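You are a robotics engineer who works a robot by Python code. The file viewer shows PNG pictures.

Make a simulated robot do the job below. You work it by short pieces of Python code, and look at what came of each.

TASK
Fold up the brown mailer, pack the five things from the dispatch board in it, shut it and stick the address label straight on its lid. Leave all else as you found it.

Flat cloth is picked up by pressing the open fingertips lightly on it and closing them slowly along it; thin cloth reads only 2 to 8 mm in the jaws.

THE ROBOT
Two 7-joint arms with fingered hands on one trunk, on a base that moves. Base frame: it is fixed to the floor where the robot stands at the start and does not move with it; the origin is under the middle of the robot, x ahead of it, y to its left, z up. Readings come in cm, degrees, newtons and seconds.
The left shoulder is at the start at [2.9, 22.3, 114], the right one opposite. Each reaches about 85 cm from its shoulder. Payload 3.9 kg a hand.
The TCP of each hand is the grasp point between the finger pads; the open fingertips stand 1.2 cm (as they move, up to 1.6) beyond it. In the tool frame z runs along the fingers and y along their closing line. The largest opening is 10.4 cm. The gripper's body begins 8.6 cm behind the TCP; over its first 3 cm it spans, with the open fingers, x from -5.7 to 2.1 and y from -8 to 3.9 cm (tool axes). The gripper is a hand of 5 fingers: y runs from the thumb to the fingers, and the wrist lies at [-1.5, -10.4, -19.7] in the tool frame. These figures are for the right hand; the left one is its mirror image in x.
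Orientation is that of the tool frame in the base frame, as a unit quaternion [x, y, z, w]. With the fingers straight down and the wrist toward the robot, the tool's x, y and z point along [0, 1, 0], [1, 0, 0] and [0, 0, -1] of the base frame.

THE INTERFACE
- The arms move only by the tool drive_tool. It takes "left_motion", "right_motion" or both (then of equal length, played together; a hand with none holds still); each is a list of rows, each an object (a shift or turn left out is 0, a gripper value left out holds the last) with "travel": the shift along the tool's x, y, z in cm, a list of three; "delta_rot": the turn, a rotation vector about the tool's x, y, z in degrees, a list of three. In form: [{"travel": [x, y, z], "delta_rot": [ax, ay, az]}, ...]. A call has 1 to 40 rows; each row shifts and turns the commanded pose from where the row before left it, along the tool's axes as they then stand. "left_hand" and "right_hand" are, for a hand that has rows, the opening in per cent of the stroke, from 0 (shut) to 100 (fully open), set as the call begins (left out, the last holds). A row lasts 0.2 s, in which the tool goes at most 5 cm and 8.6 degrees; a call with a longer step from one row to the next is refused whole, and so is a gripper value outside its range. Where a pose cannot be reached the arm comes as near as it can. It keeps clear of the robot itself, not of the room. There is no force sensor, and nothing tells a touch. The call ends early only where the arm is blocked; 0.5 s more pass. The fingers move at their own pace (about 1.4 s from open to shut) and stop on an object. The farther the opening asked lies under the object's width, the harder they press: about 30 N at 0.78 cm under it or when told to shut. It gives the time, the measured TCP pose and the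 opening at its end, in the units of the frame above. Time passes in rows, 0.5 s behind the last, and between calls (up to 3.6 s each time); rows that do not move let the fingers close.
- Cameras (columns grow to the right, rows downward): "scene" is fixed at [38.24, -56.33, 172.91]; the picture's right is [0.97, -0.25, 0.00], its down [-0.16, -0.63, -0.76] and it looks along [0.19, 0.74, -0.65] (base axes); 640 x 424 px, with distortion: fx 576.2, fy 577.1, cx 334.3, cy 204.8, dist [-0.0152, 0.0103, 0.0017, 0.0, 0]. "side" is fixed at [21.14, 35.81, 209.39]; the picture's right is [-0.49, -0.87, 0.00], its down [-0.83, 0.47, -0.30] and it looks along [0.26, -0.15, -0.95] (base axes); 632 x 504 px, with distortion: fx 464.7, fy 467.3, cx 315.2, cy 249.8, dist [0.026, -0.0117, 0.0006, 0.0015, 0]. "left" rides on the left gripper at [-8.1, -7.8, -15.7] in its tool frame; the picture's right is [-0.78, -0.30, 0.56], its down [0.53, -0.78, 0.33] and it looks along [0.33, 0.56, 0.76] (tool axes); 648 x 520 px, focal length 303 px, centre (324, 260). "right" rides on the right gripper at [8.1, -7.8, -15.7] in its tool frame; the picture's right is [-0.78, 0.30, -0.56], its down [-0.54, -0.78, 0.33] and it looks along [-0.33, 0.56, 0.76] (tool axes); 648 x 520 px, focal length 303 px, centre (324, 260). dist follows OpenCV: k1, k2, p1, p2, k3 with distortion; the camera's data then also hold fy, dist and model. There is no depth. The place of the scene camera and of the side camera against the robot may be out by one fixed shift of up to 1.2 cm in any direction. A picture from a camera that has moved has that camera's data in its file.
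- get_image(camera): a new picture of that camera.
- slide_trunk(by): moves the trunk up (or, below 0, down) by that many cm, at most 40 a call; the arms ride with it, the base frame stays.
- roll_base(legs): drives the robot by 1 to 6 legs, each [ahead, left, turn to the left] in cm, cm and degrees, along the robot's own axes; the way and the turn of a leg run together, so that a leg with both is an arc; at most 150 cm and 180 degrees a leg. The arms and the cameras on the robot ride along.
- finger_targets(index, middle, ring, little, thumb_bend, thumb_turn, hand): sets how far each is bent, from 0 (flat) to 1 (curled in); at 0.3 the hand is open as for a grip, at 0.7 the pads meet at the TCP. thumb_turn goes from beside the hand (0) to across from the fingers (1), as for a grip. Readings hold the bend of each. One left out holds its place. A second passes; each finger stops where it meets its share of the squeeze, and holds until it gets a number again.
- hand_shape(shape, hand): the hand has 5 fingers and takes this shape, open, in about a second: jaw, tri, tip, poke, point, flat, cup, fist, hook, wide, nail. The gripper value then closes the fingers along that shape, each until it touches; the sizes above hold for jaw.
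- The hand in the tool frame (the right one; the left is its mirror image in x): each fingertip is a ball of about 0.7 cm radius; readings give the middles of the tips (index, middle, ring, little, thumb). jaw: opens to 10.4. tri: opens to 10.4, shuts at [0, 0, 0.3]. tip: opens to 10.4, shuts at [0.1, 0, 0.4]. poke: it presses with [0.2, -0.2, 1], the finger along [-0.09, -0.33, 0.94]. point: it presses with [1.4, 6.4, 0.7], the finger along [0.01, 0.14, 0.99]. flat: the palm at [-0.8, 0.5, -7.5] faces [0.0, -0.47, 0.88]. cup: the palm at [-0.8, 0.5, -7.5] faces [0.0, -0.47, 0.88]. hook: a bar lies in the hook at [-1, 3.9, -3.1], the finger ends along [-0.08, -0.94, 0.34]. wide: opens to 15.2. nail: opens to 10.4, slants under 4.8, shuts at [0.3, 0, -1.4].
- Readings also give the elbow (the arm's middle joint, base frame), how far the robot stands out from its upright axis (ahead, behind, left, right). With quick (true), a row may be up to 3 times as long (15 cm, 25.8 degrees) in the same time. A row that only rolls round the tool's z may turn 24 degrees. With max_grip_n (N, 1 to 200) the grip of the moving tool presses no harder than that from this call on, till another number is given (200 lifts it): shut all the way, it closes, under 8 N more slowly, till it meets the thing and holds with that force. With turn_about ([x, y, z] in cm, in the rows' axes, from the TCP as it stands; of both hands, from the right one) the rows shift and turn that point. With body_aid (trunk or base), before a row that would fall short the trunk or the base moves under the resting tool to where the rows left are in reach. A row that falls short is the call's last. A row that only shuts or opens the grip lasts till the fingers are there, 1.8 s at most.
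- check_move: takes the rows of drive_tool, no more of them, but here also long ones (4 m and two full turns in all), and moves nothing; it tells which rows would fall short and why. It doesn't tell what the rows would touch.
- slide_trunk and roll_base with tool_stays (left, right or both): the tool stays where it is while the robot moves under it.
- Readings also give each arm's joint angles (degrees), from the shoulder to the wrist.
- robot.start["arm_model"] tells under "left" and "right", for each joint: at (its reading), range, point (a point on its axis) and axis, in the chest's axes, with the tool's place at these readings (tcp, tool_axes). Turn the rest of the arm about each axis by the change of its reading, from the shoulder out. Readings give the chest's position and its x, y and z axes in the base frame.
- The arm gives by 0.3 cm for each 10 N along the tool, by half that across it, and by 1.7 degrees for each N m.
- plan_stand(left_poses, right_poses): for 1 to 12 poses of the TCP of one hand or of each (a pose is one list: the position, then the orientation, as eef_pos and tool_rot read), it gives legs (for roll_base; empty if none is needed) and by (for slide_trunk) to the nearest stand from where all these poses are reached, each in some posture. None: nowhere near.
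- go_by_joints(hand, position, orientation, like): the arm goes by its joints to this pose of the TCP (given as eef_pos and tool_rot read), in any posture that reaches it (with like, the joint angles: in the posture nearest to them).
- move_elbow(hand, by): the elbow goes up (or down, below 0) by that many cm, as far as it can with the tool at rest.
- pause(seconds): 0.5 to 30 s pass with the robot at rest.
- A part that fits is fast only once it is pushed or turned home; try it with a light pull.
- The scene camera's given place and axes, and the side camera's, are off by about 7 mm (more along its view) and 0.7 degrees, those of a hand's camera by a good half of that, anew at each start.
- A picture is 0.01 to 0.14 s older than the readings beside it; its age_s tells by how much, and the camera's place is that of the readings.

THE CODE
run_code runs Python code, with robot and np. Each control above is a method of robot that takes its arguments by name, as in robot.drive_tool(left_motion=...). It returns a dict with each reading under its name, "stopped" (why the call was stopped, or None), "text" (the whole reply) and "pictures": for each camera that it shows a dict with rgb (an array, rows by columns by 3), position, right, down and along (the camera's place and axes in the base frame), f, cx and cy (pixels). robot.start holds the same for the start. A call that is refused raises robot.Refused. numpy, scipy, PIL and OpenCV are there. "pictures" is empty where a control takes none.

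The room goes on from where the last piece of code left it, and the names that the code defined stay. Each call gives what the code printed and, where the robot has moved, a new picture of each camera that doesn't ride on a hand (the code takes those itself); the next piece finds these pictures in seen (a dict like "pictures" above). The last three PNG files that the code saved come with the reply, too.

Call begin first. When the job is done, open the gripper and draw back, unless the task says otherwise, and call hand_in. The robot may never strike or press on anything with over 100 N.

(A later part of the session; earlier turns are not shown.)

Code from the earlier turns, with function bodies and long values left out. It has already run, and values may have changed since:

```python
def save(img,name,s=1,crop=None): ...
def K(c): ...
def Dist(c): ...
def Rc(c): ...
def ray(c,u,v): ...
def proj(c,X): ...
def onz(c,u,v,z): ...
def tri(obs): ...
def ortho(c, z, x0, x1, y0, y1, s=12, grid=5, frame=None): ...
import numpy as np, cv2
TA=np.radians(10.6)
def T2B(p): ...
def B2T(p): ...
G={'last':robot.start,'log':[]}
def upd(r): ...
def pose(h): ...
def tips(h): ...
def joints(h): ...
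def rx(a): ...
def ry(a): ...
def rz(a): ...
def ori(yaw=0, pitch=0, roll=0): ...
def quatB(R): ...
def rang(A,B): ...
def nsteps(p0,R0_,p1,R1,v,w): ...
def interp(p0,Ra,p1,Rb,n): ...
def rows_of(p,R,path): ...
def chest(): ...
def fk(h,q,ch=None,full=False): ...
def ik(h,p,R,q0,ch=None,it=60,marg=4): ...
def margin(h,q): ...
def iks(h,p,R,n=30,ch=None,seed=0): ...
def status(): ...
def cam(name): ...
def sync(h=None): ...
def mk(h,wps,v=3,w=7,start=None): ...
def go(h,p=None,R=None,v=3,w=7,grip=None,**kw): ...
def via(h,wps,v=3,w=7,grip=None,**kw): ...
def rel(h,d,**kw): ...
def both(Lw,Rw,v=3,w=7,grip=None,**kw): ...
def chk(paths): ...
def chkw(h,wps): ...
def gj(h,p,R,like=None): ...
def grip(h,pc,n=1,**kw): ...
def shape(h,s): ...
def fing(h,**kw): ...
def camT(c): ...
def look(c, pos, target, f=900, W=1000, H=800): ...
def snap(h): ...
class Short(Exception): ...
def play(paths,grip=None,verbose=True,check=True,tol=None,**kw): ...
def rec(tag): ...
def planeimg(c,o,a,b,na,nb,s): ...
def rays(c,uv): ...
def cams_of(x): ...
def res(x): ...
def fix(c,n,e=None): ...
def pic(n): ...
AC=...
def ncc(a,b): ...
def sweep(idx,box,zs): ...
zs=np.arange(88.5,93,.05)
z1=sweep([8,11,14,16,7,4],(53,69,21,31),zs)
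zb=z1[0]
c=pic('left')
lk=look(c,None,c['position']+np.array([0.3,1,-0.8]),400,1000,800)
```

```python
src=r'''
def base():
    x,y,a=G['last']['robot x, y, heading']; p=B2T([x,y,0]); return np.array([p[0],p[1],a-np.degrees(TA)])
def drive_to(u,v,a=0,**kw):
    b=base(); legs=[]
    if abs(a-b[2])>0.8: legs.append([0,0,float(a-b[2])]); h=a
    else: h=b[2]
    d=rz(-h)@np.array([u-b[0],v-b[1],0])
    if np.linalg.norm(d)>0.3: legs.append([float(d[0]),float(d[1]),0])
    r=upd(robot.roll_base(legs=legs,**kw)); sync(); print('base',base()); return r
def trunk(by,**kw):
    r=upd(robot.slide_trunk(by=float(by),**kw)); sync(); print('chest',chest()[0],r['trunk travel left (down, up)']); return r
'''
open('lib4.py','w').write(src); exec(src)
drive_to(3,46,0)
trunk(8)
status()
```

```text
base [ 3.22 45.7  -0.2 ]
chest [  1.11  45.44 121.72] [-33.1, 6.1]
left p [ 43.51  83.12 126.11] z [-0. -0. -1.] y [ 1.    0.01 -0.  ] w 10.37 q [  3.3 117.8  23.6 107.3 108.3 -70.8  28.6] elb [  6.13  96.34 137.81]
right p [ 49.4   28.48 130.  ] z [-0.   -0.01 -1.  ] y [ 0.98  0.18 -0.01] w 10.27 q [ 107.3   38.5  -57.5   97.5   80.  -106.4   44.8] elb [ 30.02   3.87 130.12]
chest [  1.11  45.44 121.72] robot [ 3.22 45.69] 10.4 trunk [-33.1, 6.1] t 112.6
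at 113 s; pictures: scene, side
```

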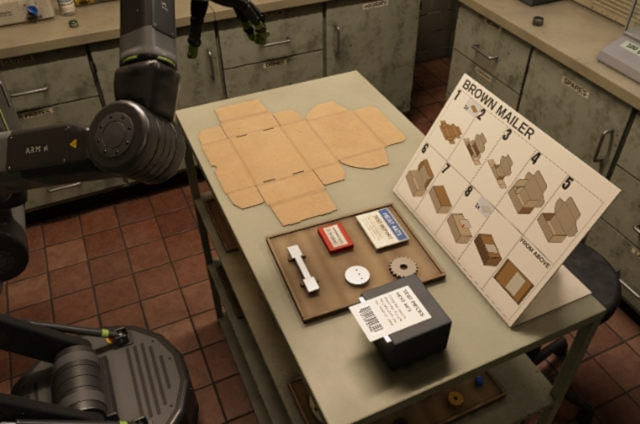

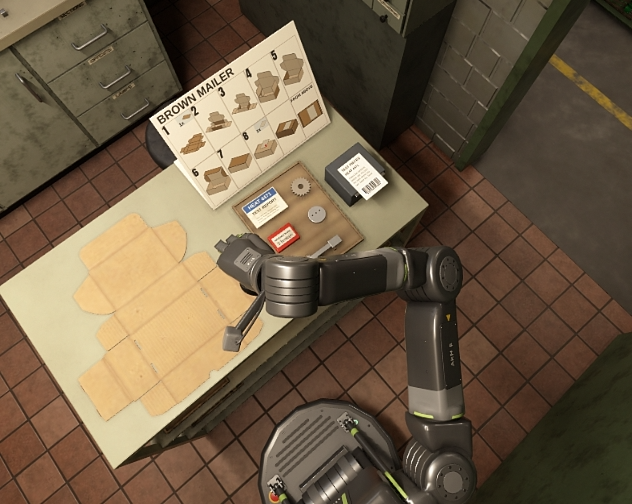

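```python
go('right',(50,36,108),ori(0,0))
try:
    go('left',(46,62,104),ori(-80,45))
except Short as e: print(e)
def toolview(c,h,x=0,box=(-16,14,-24,5),s=16):
    # picture right = tool y, down = tool z
    p,R=pose(h); y0,y1,z0,z1=box
    im=np.ascontiguousarray(planeimg(c,p+R@np.array([x,y0,z0]),R[:,1],R[:,2],y1-y0,z1-z0,s)); ov=im.copy()
    for y in range(y0,y1,2): cv2.line(ov,(int((y-y0)*s),0),(int((y-y0)*s),2000),(0,200,255),1); cv2.putText(im,str(y),(int((y-y0)*s),10),0,.35,(255,255,0),1)
    for z in range(z0,z1,2): cv2.line(ov,(0,int((z-z0)*s)),(2000,int((z-z0)*s)),(0,200,255),1); cv2.putText(im,str(z),(0,int((z-z0)*s)),0,.35,(255,255,0),1)
    im=cv2.addWeighted(im,.8,ov,.2,0)
    for t in proj(c,tips(h)):
        X=ray(c,*t); o=R.T@(X[0]-p); d=R.T@X[1]; q=o+d*(x-o[0])/d[0]
        cv2.circle(im,(int((q[1]-y0)*s),int((q[2]-z0)*s)),3,(255,0,0),-1)
    return im
c=pic('left'); print(pose('right')[1].T@(c['position']-pose('right')[0]))
save(c['rgb'],'a.png',2); save(toolview(c,'right',0,s=30),'b.png')
```

```text
right at [ 49.91  35.81 108.24] err [-0.09 -0.19  0.24] rot 0.3 w 10.27 marg 20
left hand would fall short: row 11, 12, 13 (row 11: joint 1, 5 at its end (1 is at the shoulder); short by 1.7 cm and 5.0 degrees; another posture of the arm reaches the last pose; with body_aid the robot looks for a place from which the rows are in reach)
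left fingertips at the last pose, as now bent (base frame): [[34.7, 65.1, 108.1], [36.3, 65.5, 108.1], [37.8, 66.3, 108.5], [38.7, 68.3, 109.6], [32.3, 73.1, 99.9]]
[ 38.98 -14.38 -34.01]
at 115 s; pictures: scene, side, a.png, b.png
```

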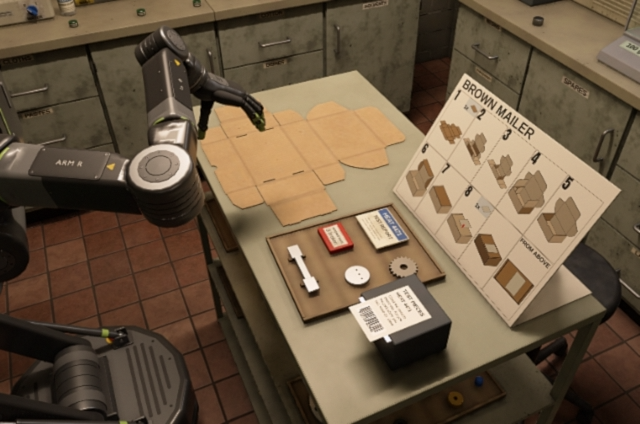

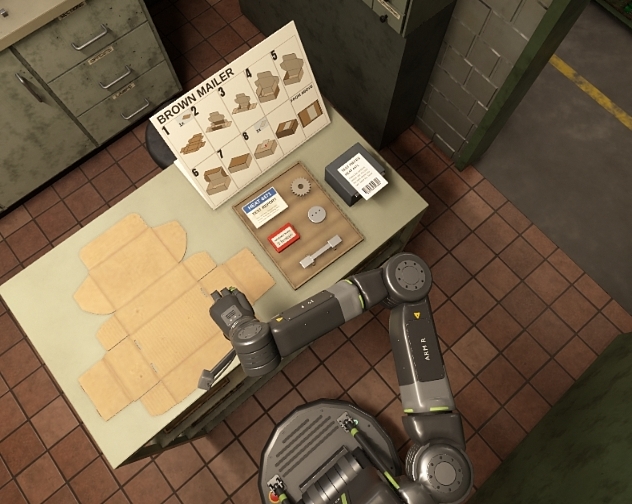

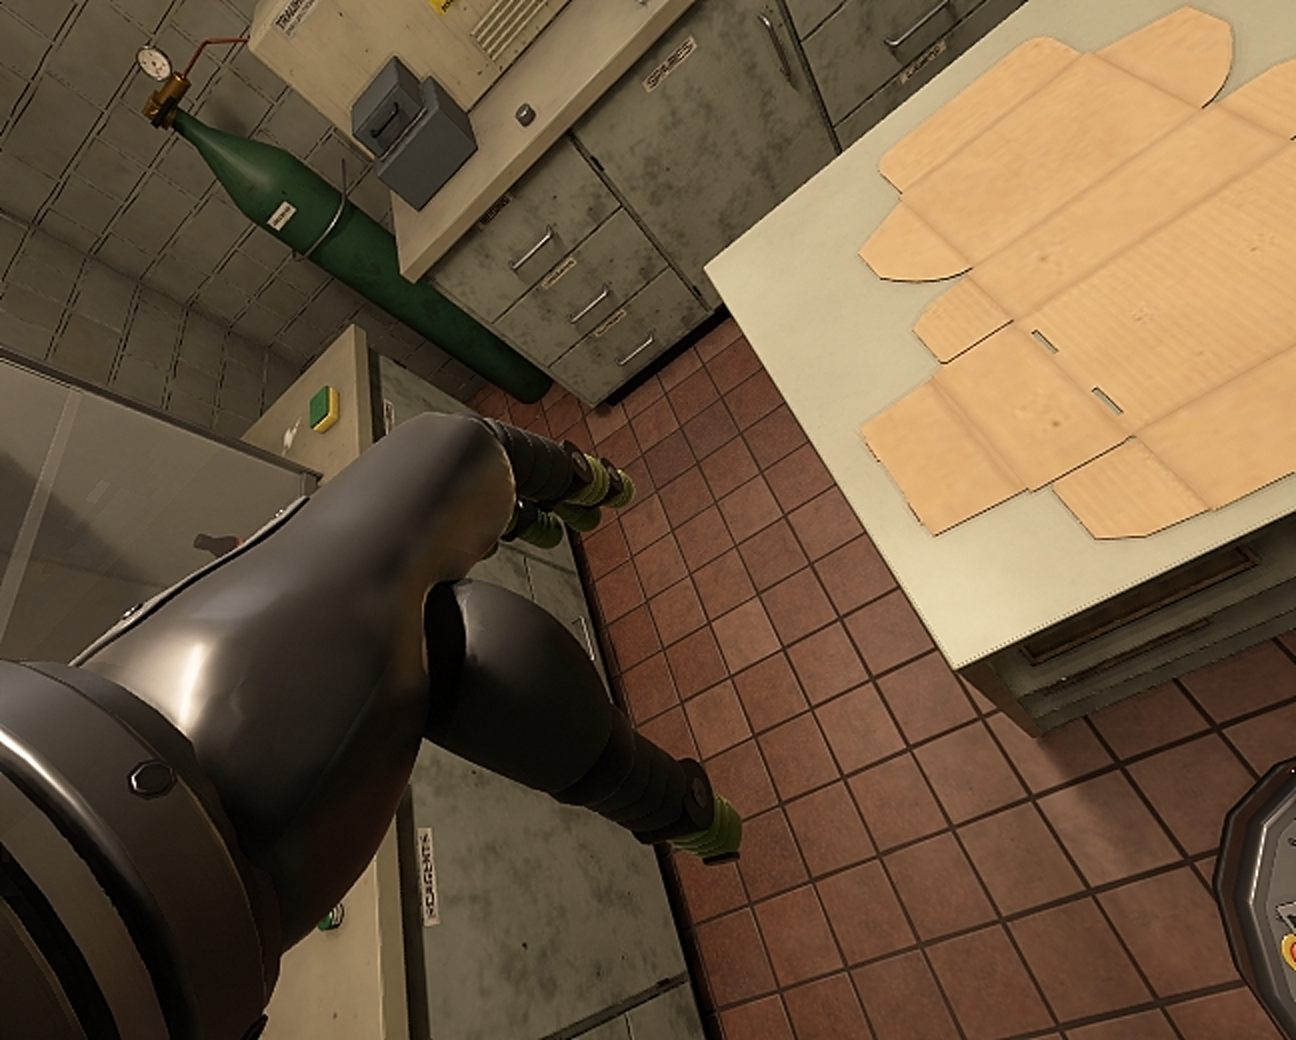

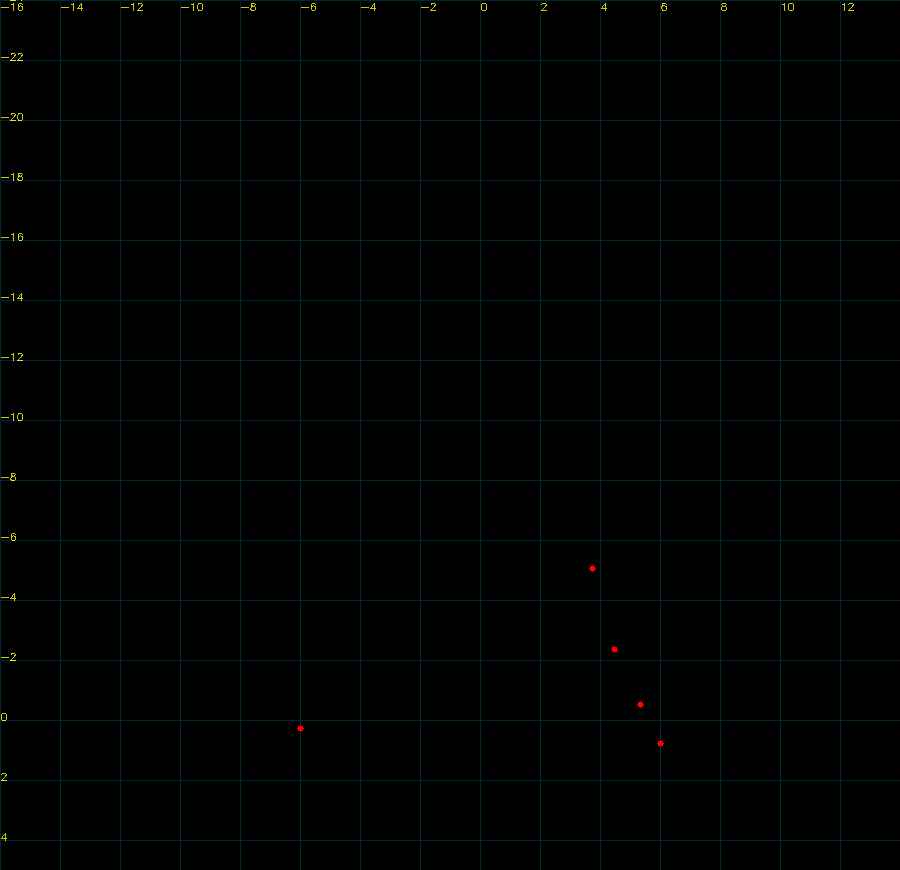

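```python
p=np.array((45,78,122.));R=ori(-20,10)
for q in iks('left',p,R,40): print(q,margin('left',q).min().round(), fk('left',q,None,True)[2][3])
gj('left',p,R,[110,50,-70,100,80,-70,40])
status()
```

```text
[  4.87 111.16  17.86 116.23 108.5  -53.    14.13] 28.0 [  6.34  98.09 133.94]
[ -0.99 106.55  26.93 116.23 104.54 -58.13  15.98] 28.0 [  7.42  98.9  131.57]
[-37.51  99.12  70.23 116.26  97.19 -69.38  18.42] 28.0 [ 10.22  99.78 126.54]
[ 62.28  66.44 -14.43 116.23  83.07 -94.88  18.45] 20.0 [ 18.12  97.53 116.64]
[-54.71  98.64  89.12 116.23  95.53 -72.27  18.73] 11.0 [ 11.02  99.82 125.3 ]
[  70.6    73.76  -27.79  116.22  -92.33   86.51 -160.87] 11.0 [ 15.35  98.9  119.6 ]
[ 108.74   80.97  -72.7   116.21  -86.04   75.04 -161.04] 11.0 [ 11.81  99.78 124.15]
[ 130.51   81.28  -96.58  116.21  -83.98   71.45 -161.36] 11.0 [ 10.79  99.82 125.67]
[-55.37  98.64  89.84 116.23  95.47 -72.37  18.73] 11.0 [ 11.05  99.82 125.26]
[  61.83   65.66  -13.43  116.22  -97.4    95.76 -161.66] 10.0 [ 18.41  97.36 116.37]
[ -56.87   98.66   91.51  116.21  -84.66   72.64 -161.24] 9.0 [ 11.13  99.82 125.16]
[  59.04   57.54   -5.14  116.22 -102.51  104.48 -163.21] 9.0 [ 21.4   95.23 113.76]
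[164.58 -11.91 134.85 116.22  76.71  59.88  78.58] 5.0 [ 15.62  62.37 152.12]
[164.77 -11.73 135.07 116.25  76.53  59.61  78.65] 5.0 [ 15.52  62.47 152.17]
[165.47 -11.03 135.9  116.24  75.81  58.58  78.94] 5.0 [ 15.18  62.85 152.34]
[ 156.44  -18.56  125.43  116.23  -96.38  -70.77 -103.49] 4.0 [ 19.29  58.85 149.74]
[ 156.36  -18.61  125.33  116.23  -96.32  -70.87 -103.5 ] 4.0 [ 19.32  58.82 149.71]
[  9.05 142.65  -8.63 116.21 -23.78  26.75 158.33] 4.0 [  3.56  87.89 147.32]
[165.8  -10.68 136.3  116.22  75.44  58.1   79.1 ] 4.0 [ 15.02  63.03 152.42]
[  9.05 142.83  -8.76 116.25 -23.32  26.65 157.94] 4.0 [  3.55  87.81 147.39]
[155.99 -18.84 124.91 116.23  83.94  71.34  76.43] 4.0 [ 19.48  58.7  149.59]
[  9.83 137.93  -5.76 116.23 -34.96  29.27 167.84] 4.0 [  3.49  89.88 145.64]
[  9.82 137.91  -5.74 116.21 -35.    29.29 167.86] 4.0 [  3.49  89.89 145.64]
[ 155.98  -18.86  124.92  116.23  -96.04  -71.33 -103.56] 4.0 [ 19.48  58.69 149.59]
[ 155.77  -19.    124.67  116.22  -95.88  -71.6  -103.59] 4.0 [ 19.57  58.62 149.52]
[  58.52   51.28   -0.29  116.22 -106.72  111.   -165.  ] 4.0 [ 23.66  93.23 112.15]
[155.74 -19.   124.63 116.22  84.12  71.64  76.4 ] 4.0 [ 19.58  58.62 149.51]
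[  8.98 143.    -8.85 116.23 157.18 -26.58 -22.51] 4.0 [  3.57  87.74 147.44]
[   7.81  115.54   11.99  116.24  -67.5    48.45 -168.  ] 4.0 [  5.5   97.14 136.07]
[  8.97 143.    -8.83 116.2  -22.85  26.61 157.53] 4.0 [  3.58  87.74 147.44]
[155.75 -19.   124.64 116.22  84.12  71.64  76.4 ] 4.0 [ 19.58  58.62 149.51]
[  8.98 143.    -8.85 116.24 157.15 -26.58 -22.47] 4.0 [  3.57  87.74 147.44]
left at [ 45.03  78.07 121.91] rot 0.4 q [ 88.9  79.9 -52.8 116.9  91.4 -77.2  19.2]
left p [ 45.03  78.07 121.91] z [ 0.16 -0.06 -0.99] y [ 0.93 -0.34  0.17] w 10.37 q [ 88.9  79.9 -52.8 116.9  91.4 -77.2  19.2] elb [ 12.34  99.87 123.5 ]
right p [ 49.96  35.83 108.11] z [-0. -0. -1.] y [ 1. -0. -0.] w 10.27 q [ 87.4  35.7 -75.8 116.1  56.7 -94.   74.9] elb [ 32.47   5.61 121.18]
chest [  0.93  45.61 122.49] robot [ 3.22 45.69] 10.4 trunk [-34.3, 4.8] t 118.6
at 119 s; pictures: scene, side
```

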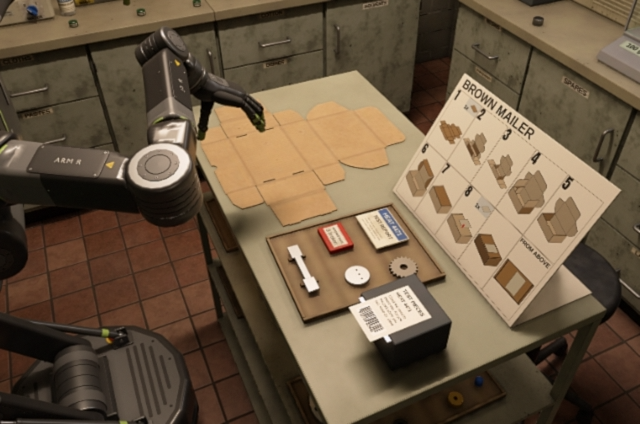

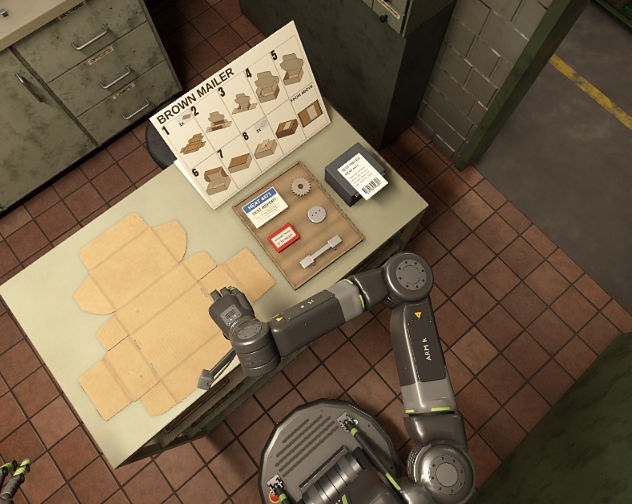

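```python
try:
    go('left',(54,60,106),ori(-70,45))
except Short as e: print(e)
c=pic('left'); print(pose('right')[1].T@(c['position']-pose('right')[0]))
save(c['rgb'],'a.png',2); save(toolview(c,'right',0,s=30),'b.png')
```

```text
left at [ 53.95  60.08 106.08] err [-0.05  0.08  0.08] rot 0.5 w 10.37 marg 26
[37.32 -9.86 -3.48]
at 121 s; pictures: scene, side, a.png, b.png
```

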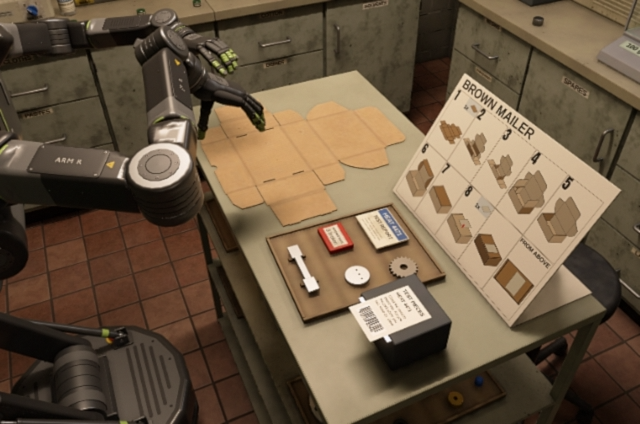

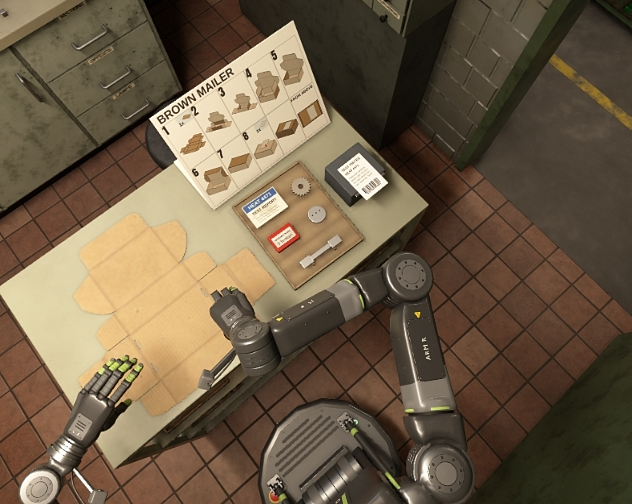

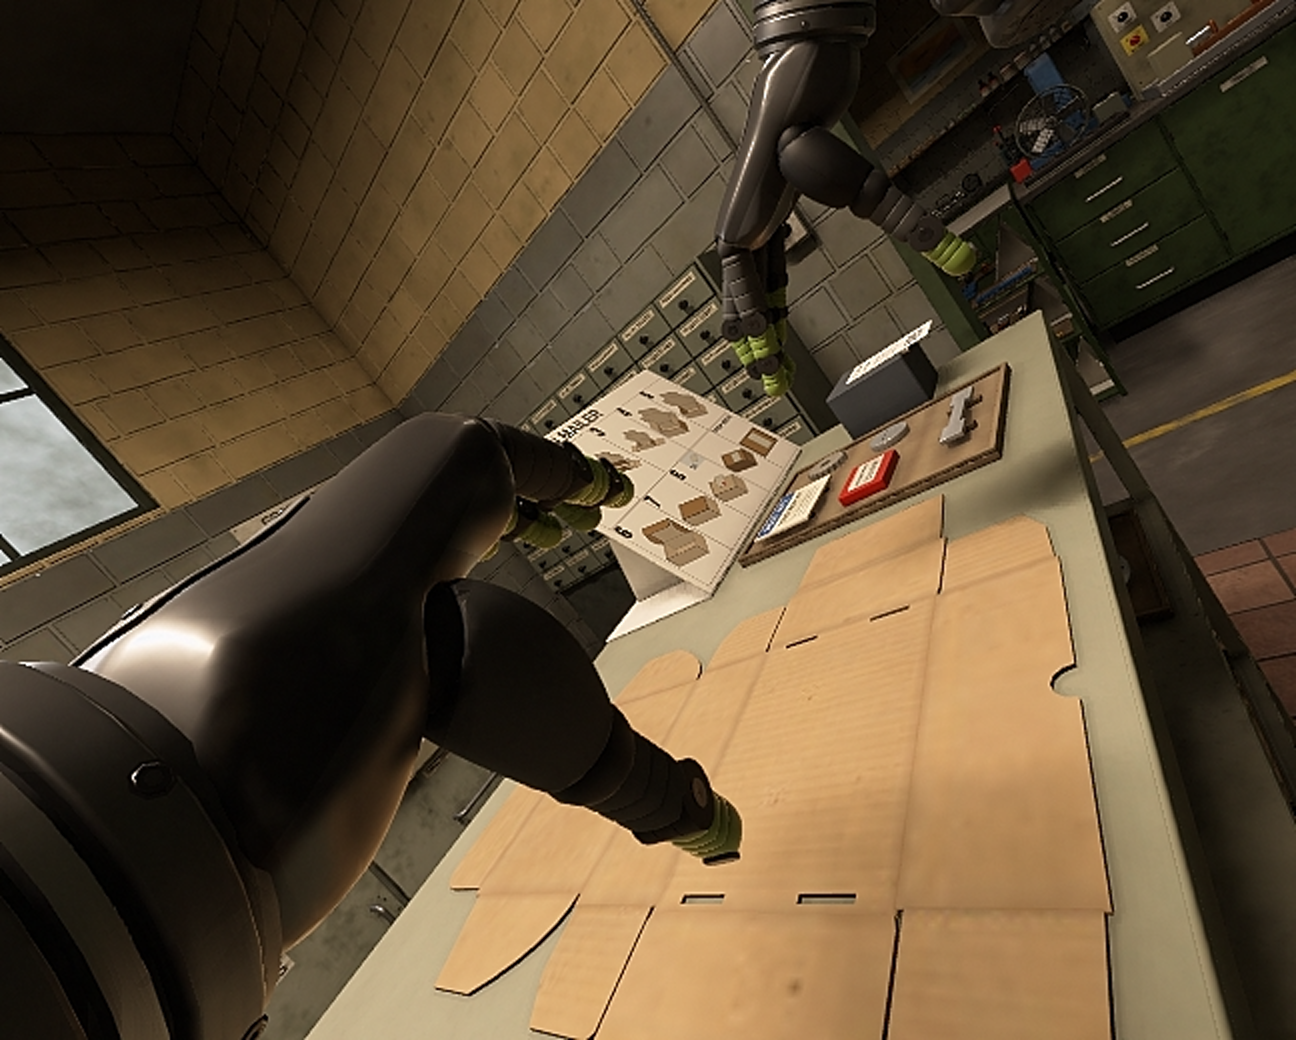

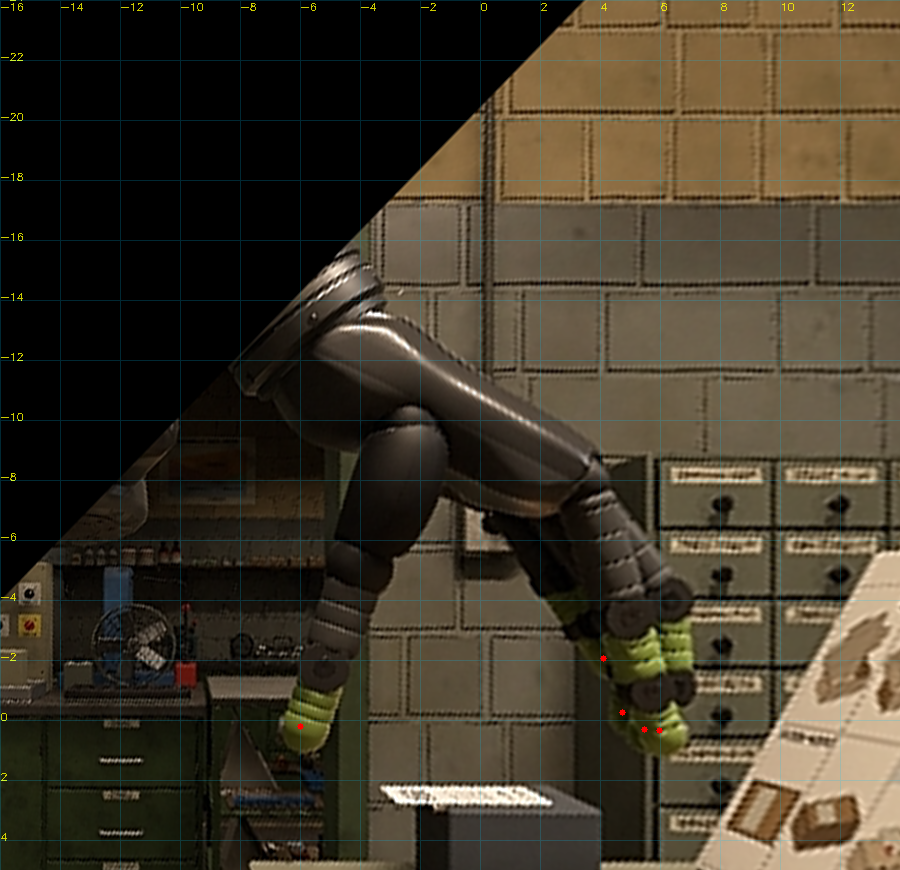

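```python
go('left',(55,56,108),ori(-65,52))
SV={}
def sv(tag):
    upd(robot.pause(seconds=1.0)); c=pic('left'); im=toolview(c,'right',0,box=(-12,14,-18,4),s=22); cv2.putText(im,tag,(200,30),0,.8,(255,255,255),2); SV[tag]=im; rec(tag)
grip('right',0,8,verbose=False); sv('jaw0')
grip('right',30,6,verbose=False); sv('jaw30')
shape('right','tip'); sv('tip100'); grip('right',0,8,verbose=False); sv('tip0')
shape('right','nail'); grip('right',35,8,verbose=False); sv('nail35');
for s in['poke','point','flat','hook','wide','fist','cup']:
    shape('right',s); sv(s)
L_=list(SV.values())
save(np.vstack([np.hstack(L_[0:3]),np.hstack(L_[3:6])]),'a.png')
save(np.vstack([np.hstack(L_[6:9]),np.hstack(L_[9:12])]),'b.png')
```

```text
left at [ 55.16  56.11 108.09] err [0.16 0.11 0.09] rot 0.4 w 10.37 marg 27
jaw0 [0.6, 0.71, 0.71, 0.71, 0.7, 1.0] 0.13 [[0.63, 2.06, 0.39], [-1.13, 0.3, 0.41], [-2.83, 0.3, 0.02], [-4.23, 0.57, -1.21], [0.15, -0.3, 0.32]]
jaw30 [0.58, 0.58, 0.58, 0.58, 0.59, 1.0] 3.05 [[0.55, 2.25, 0.52], [-1.08, 2.28, 0.41], [-2.78, 2.34, -0.02], [-4.29, 2.42, -1.31], [-0.05, -2.38, 0.26]]
tip100 [0.3, 0.93, 0.95, 0.96, 0.3, 0.97] 10.4 [[-0.02, 5.92, 0.19], [-0.91, -0.4, -4.73], [-2.51, -0.68, -5.55], [-3.6, -0.87, -6.21], [0.05, -5.99, 0.18]]
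tip0 [0.73, 0.93, 0.95, 0.97, 0.71, 1.0] 0.0 [[0.35, -0.58, 0.14], [-0.89, -0.27, -4.8], [-2.5, -0.72, -5.6], [-3.6, -0.79, -6.16], [-0.66, 0.2, 0.0]]
nail35 [0.67, 0.93, 0.95, 0.96, 0.47, 1.0] 3.61 [[0.23, 2.55, -1.33], [-0.94, -0.43, -4.65], [-2.51, -0.66, -5.6], [-3.65, -0.78, -6.21], [0.15, -2.57, -1.54]]
poke [0.73, 0.93, 0.95, 0.96, 1.0, 0.87] 0.0 [[0.29, -0.62, 0.07], [-0.95, -0.33, -4.7], [-2.51, -0.62, -5.5], [-3.64, -0.85, -6.24], [1.65, 0.66, -3.8]]
point [0.29, 1.0, 1.0, 1.0, 0.99, 0.87] 9.62 [[1.4, 6.18, -0.03], [-0.99, -0.66, -5.79], [-2.49, -1.03, -6.26], [-3.72, -0.86, -6.7], [1.77, 3.11, -2.67]]
flat [0.0, 0.0, 0.0, 0.0, 0.32, 0.0] 0.0 [[1.21, 9.61, -2.47], [-1.04, 10.6, -1.93], [-3.25, 9.81, -2.37], [-5.55, 7.52, -3.55], [4.1, 5.71, -4.75]]
hook [0.59, 0.52, 0.58, 0.67, 0.78, 0.14] 3.99 [[0.8, 3.28, -1.66], [-1.01, 3.73, -1.02], [-2.76, 3.02, -1.61], [-4.57, 2.2, -3.13], [4.9, 4.84, -4.23]]
wide [0.14, 0.16, 0.13, 0.0, 0.0, 1.0] 15.11 [[0.59, 8.31, -1.44], [-1.1, 8.32, -1.28], [-2.78, 8.4, -1.64], [-4.63, 7.9, -3.82], [-0.05, -8.33, -1.54]]
fist [1.0, 1.0, 1.0, 1.0, 0.86, 0.85] 0.02 [[0.61, -0.47, -5.79], [-0.95, -0.72, -5.69], [-2.53, -1.0, -6.28], [-3.65, -0.96, -6.69], [2.02, 1.82, -2.08]]
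cup [0.0, 0.0, 0.0, 0.0, 0.74, 0.24] 5.95 [[1.91, 9.89, -2.79], [-1.0, 11.01, -2.37], [-3.74, 9.99, -2.68], [-6.45, 7.67, -3.88], [5.45, 4.09, -3.55]]
at 162 s; pictures: scene, side, a.png, b.png
```

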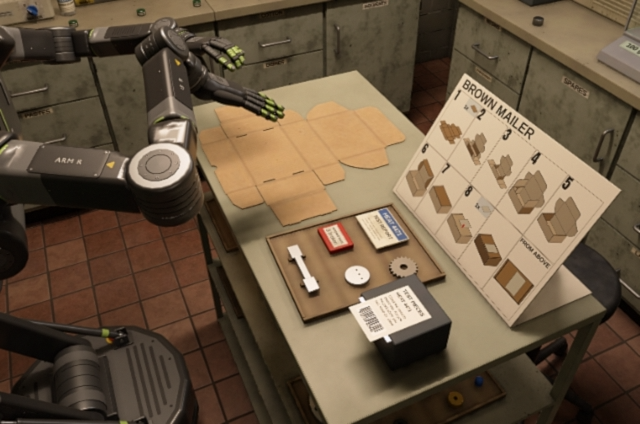

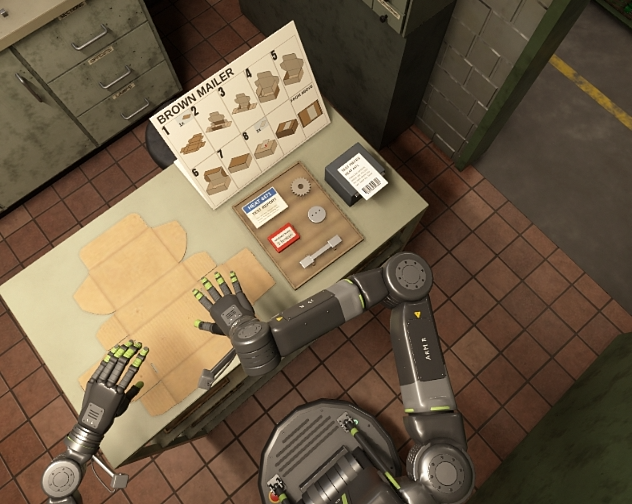

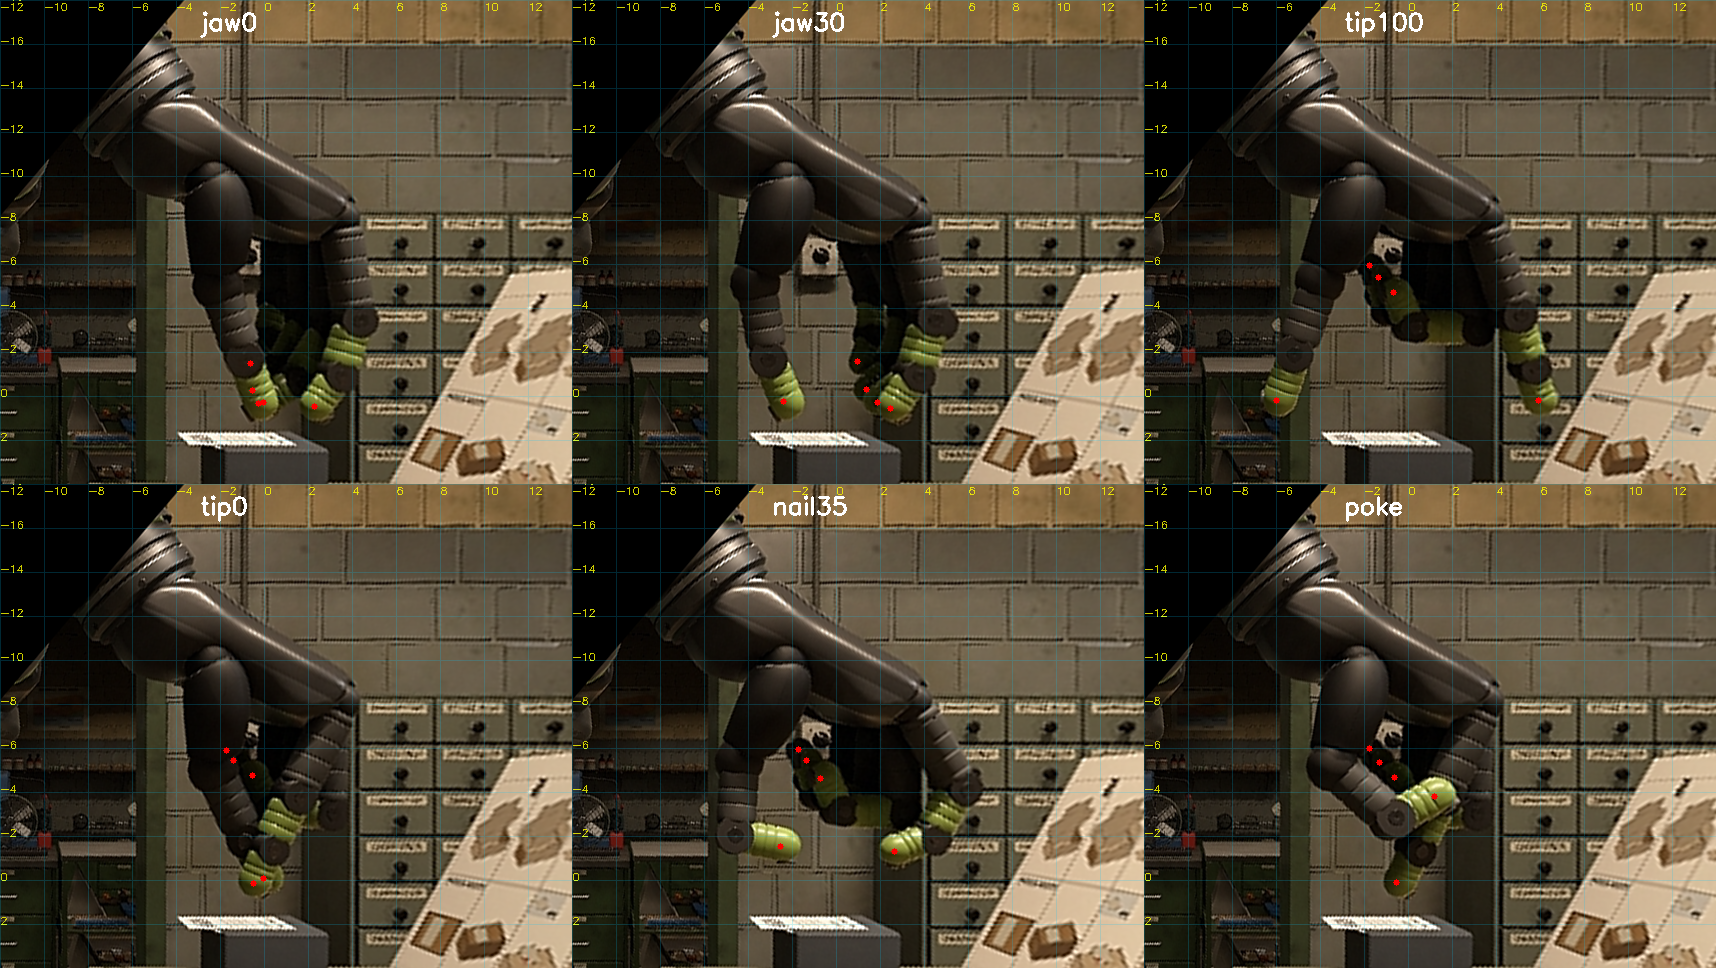

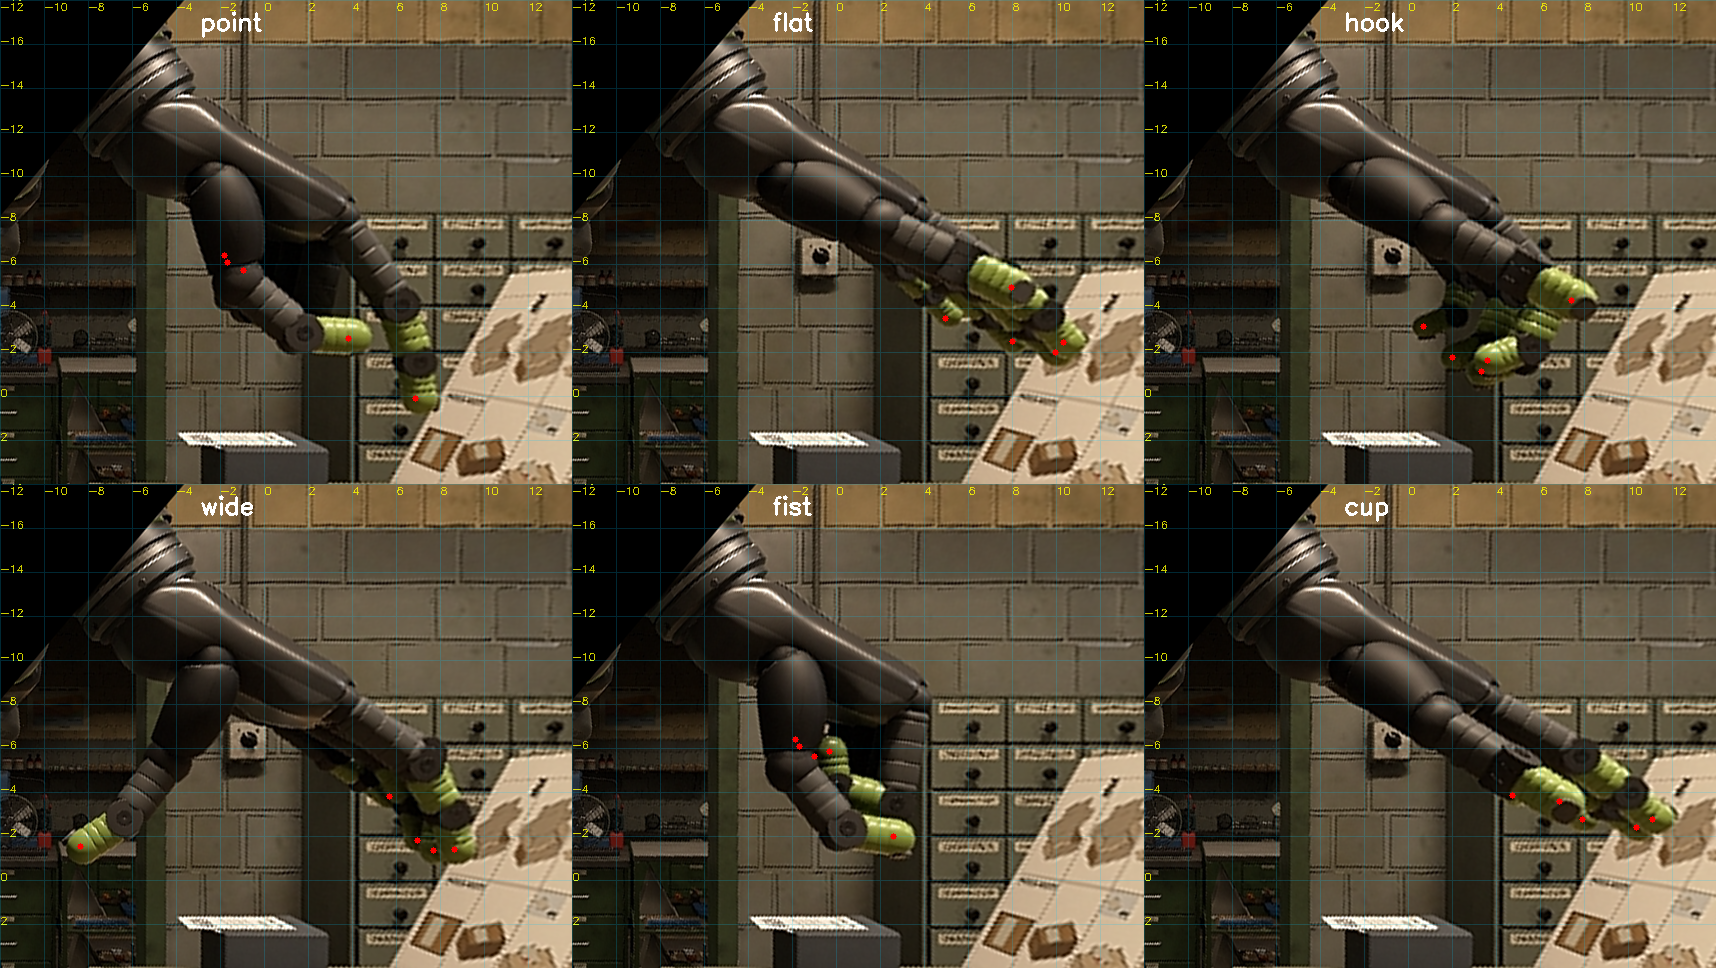

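```python
go('left',(52,80,110),ori(-60,35))
shape('right','jaw')
go('right',(61.7,48.3,96),ori(0,0))
for z in[93,92.4,92.1,91.9,91.7,91.5,91.3]:
    go('right',(61.7,48.3,z),None,v=1,verbose=False)
    print(z,pose('right')[0],tips('right')[:,2],np.array(G['last']['right_fingertips'])[[0,1,4]].ravel())
c=pic('left'); save(c['rgb'],'a.png',2)
```

```text
left at [ 52.27  80.13 110.36] err [0.27 0.13 0.36] rot 0.2 w 10.37 marg 21
right at [61.73 48.14 96.22] err [ 0.03 -0.16  0.22] rot 0.0 w 9.9 marg 32
93 [61.88 48.14 93.1 ] [92.81 92.69 93.06 94.98 92.95] [ 0.58  5.74  0.29 -1.11  5.88  0.41 -0.05 -6.03  0.15]
92.4 [61.71 48.11 92.48] [92.19 92.07 92.44 94.36 92.33] [ 0.58  5.74  0.29 -1.11  5.88  0.41 -0.05 -6.03  0.15]
92.1 [61.6  48.22 92.16] [91.87 91.75 92.12 94.04 92.01] [ 0.58  5.74  0.29 -1.11  5.88  0.41 -0.05 -6.03  0.15]
91.9 [61.61 48.09 92.03] [91.74 91.62 91.99 93.91 91.88] [ 0.58  5.74  0.29 -1.11  5.88  0.41 -0.05 -6.03  0.15]
91.7 [61.87 48.16 91.97] [91.7  91.58 91.95 93.87 91.8 ] [ 0.58  5.74  0.29 -1.11  5.88  0.41 -0.05 -6.03  0.15]
91.5 [61.86 48.15 91.93] [91.7  91.58 91.95 93.86 91.72] [ 0.58  5.74  0.29 -1.11  5.88  0.41 -0.05 -6.03  0.15]
91.3 [61.85 48.17 91.92] [91.71 91.59 91.97 93.89 91.69] [ 0.58  5.74  0.29 -1.11  5.88  0.41 -0.05 -6.03  0.15]
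at 172 s; pictures: scene, side, a.png
```

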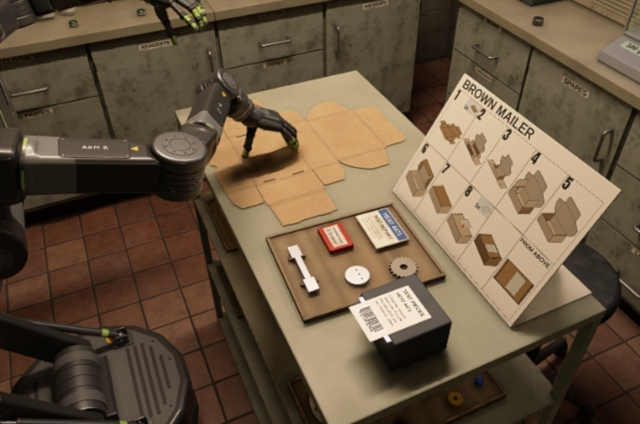

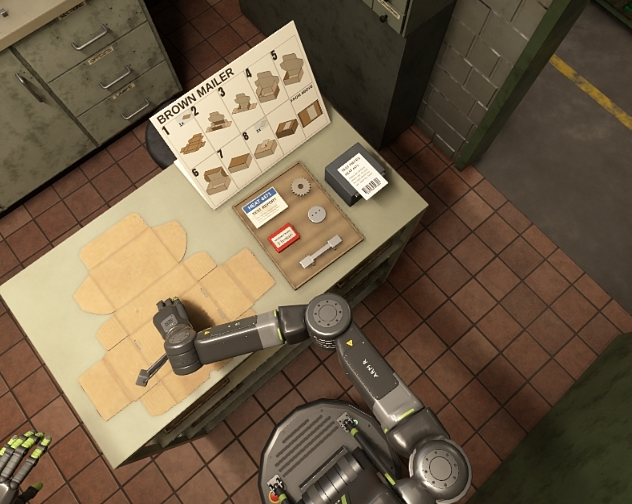

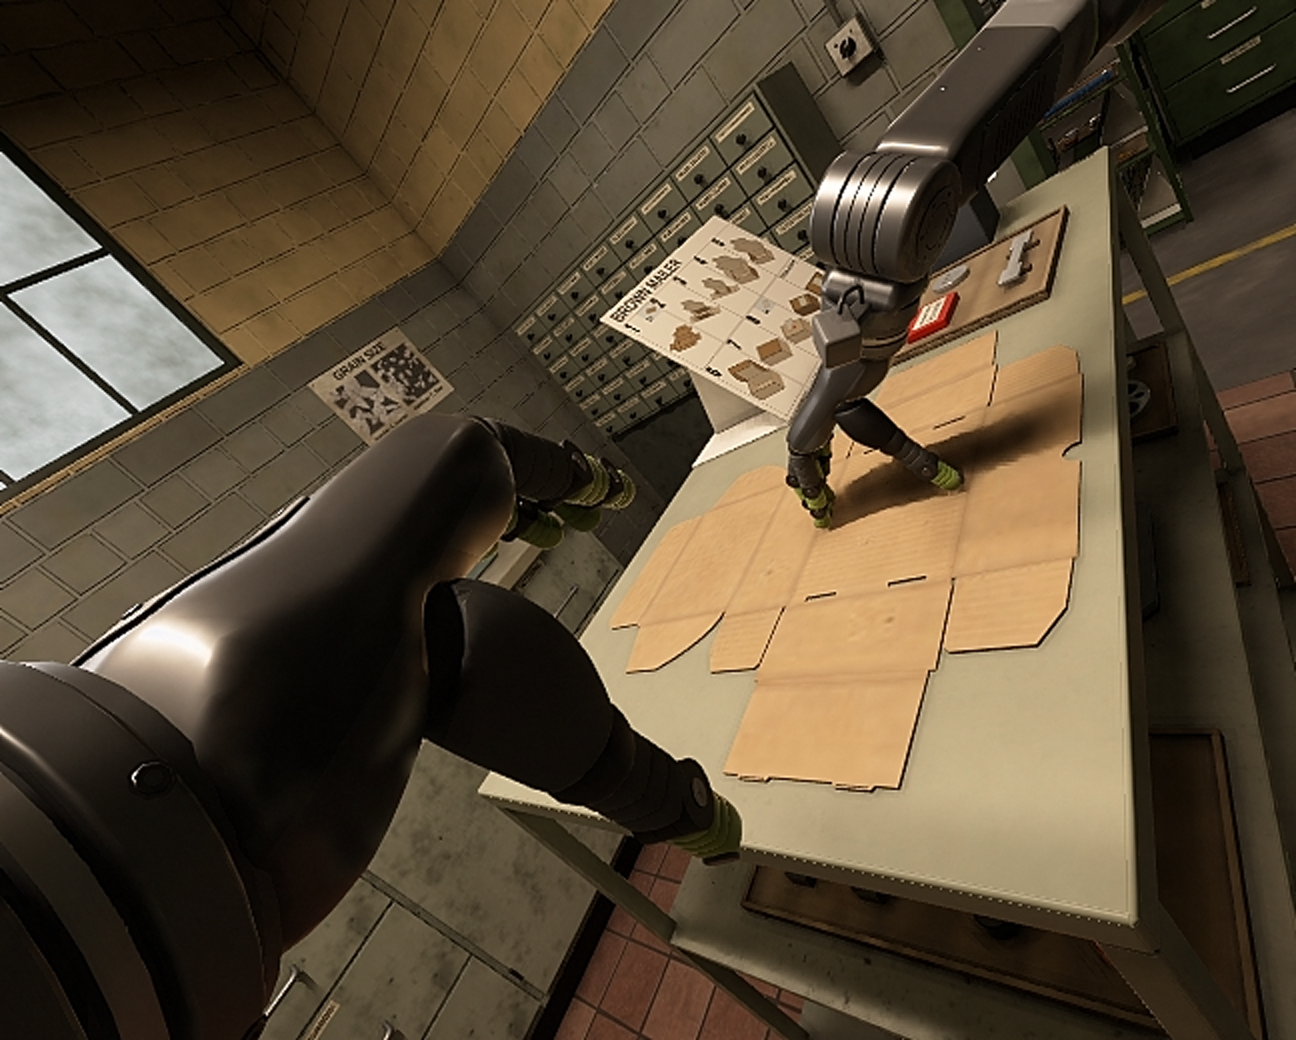

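```python
go('right',(61.7,48.3,91.65),None,v=1)
go('right',(54.7,48.3,91.65),None,v=0.8)
c=pic('left'); save(c['rgb'],'a.png',2)
save(ortho(c,90.6,34,102,18,80,16,grid=2),'b.png')
```

```text
right at [61.9  48.13 91.93] err [ 0.2  -0.17  0.28] rot 0.5 w 9.87 marg 32
right at [54.88 48.17 91.94] err [ 0.18 -0.13  0.29] rot 0.6 w 9.89 marg 33
at 175 s; pictures: scene, side, a.png, b.png
```

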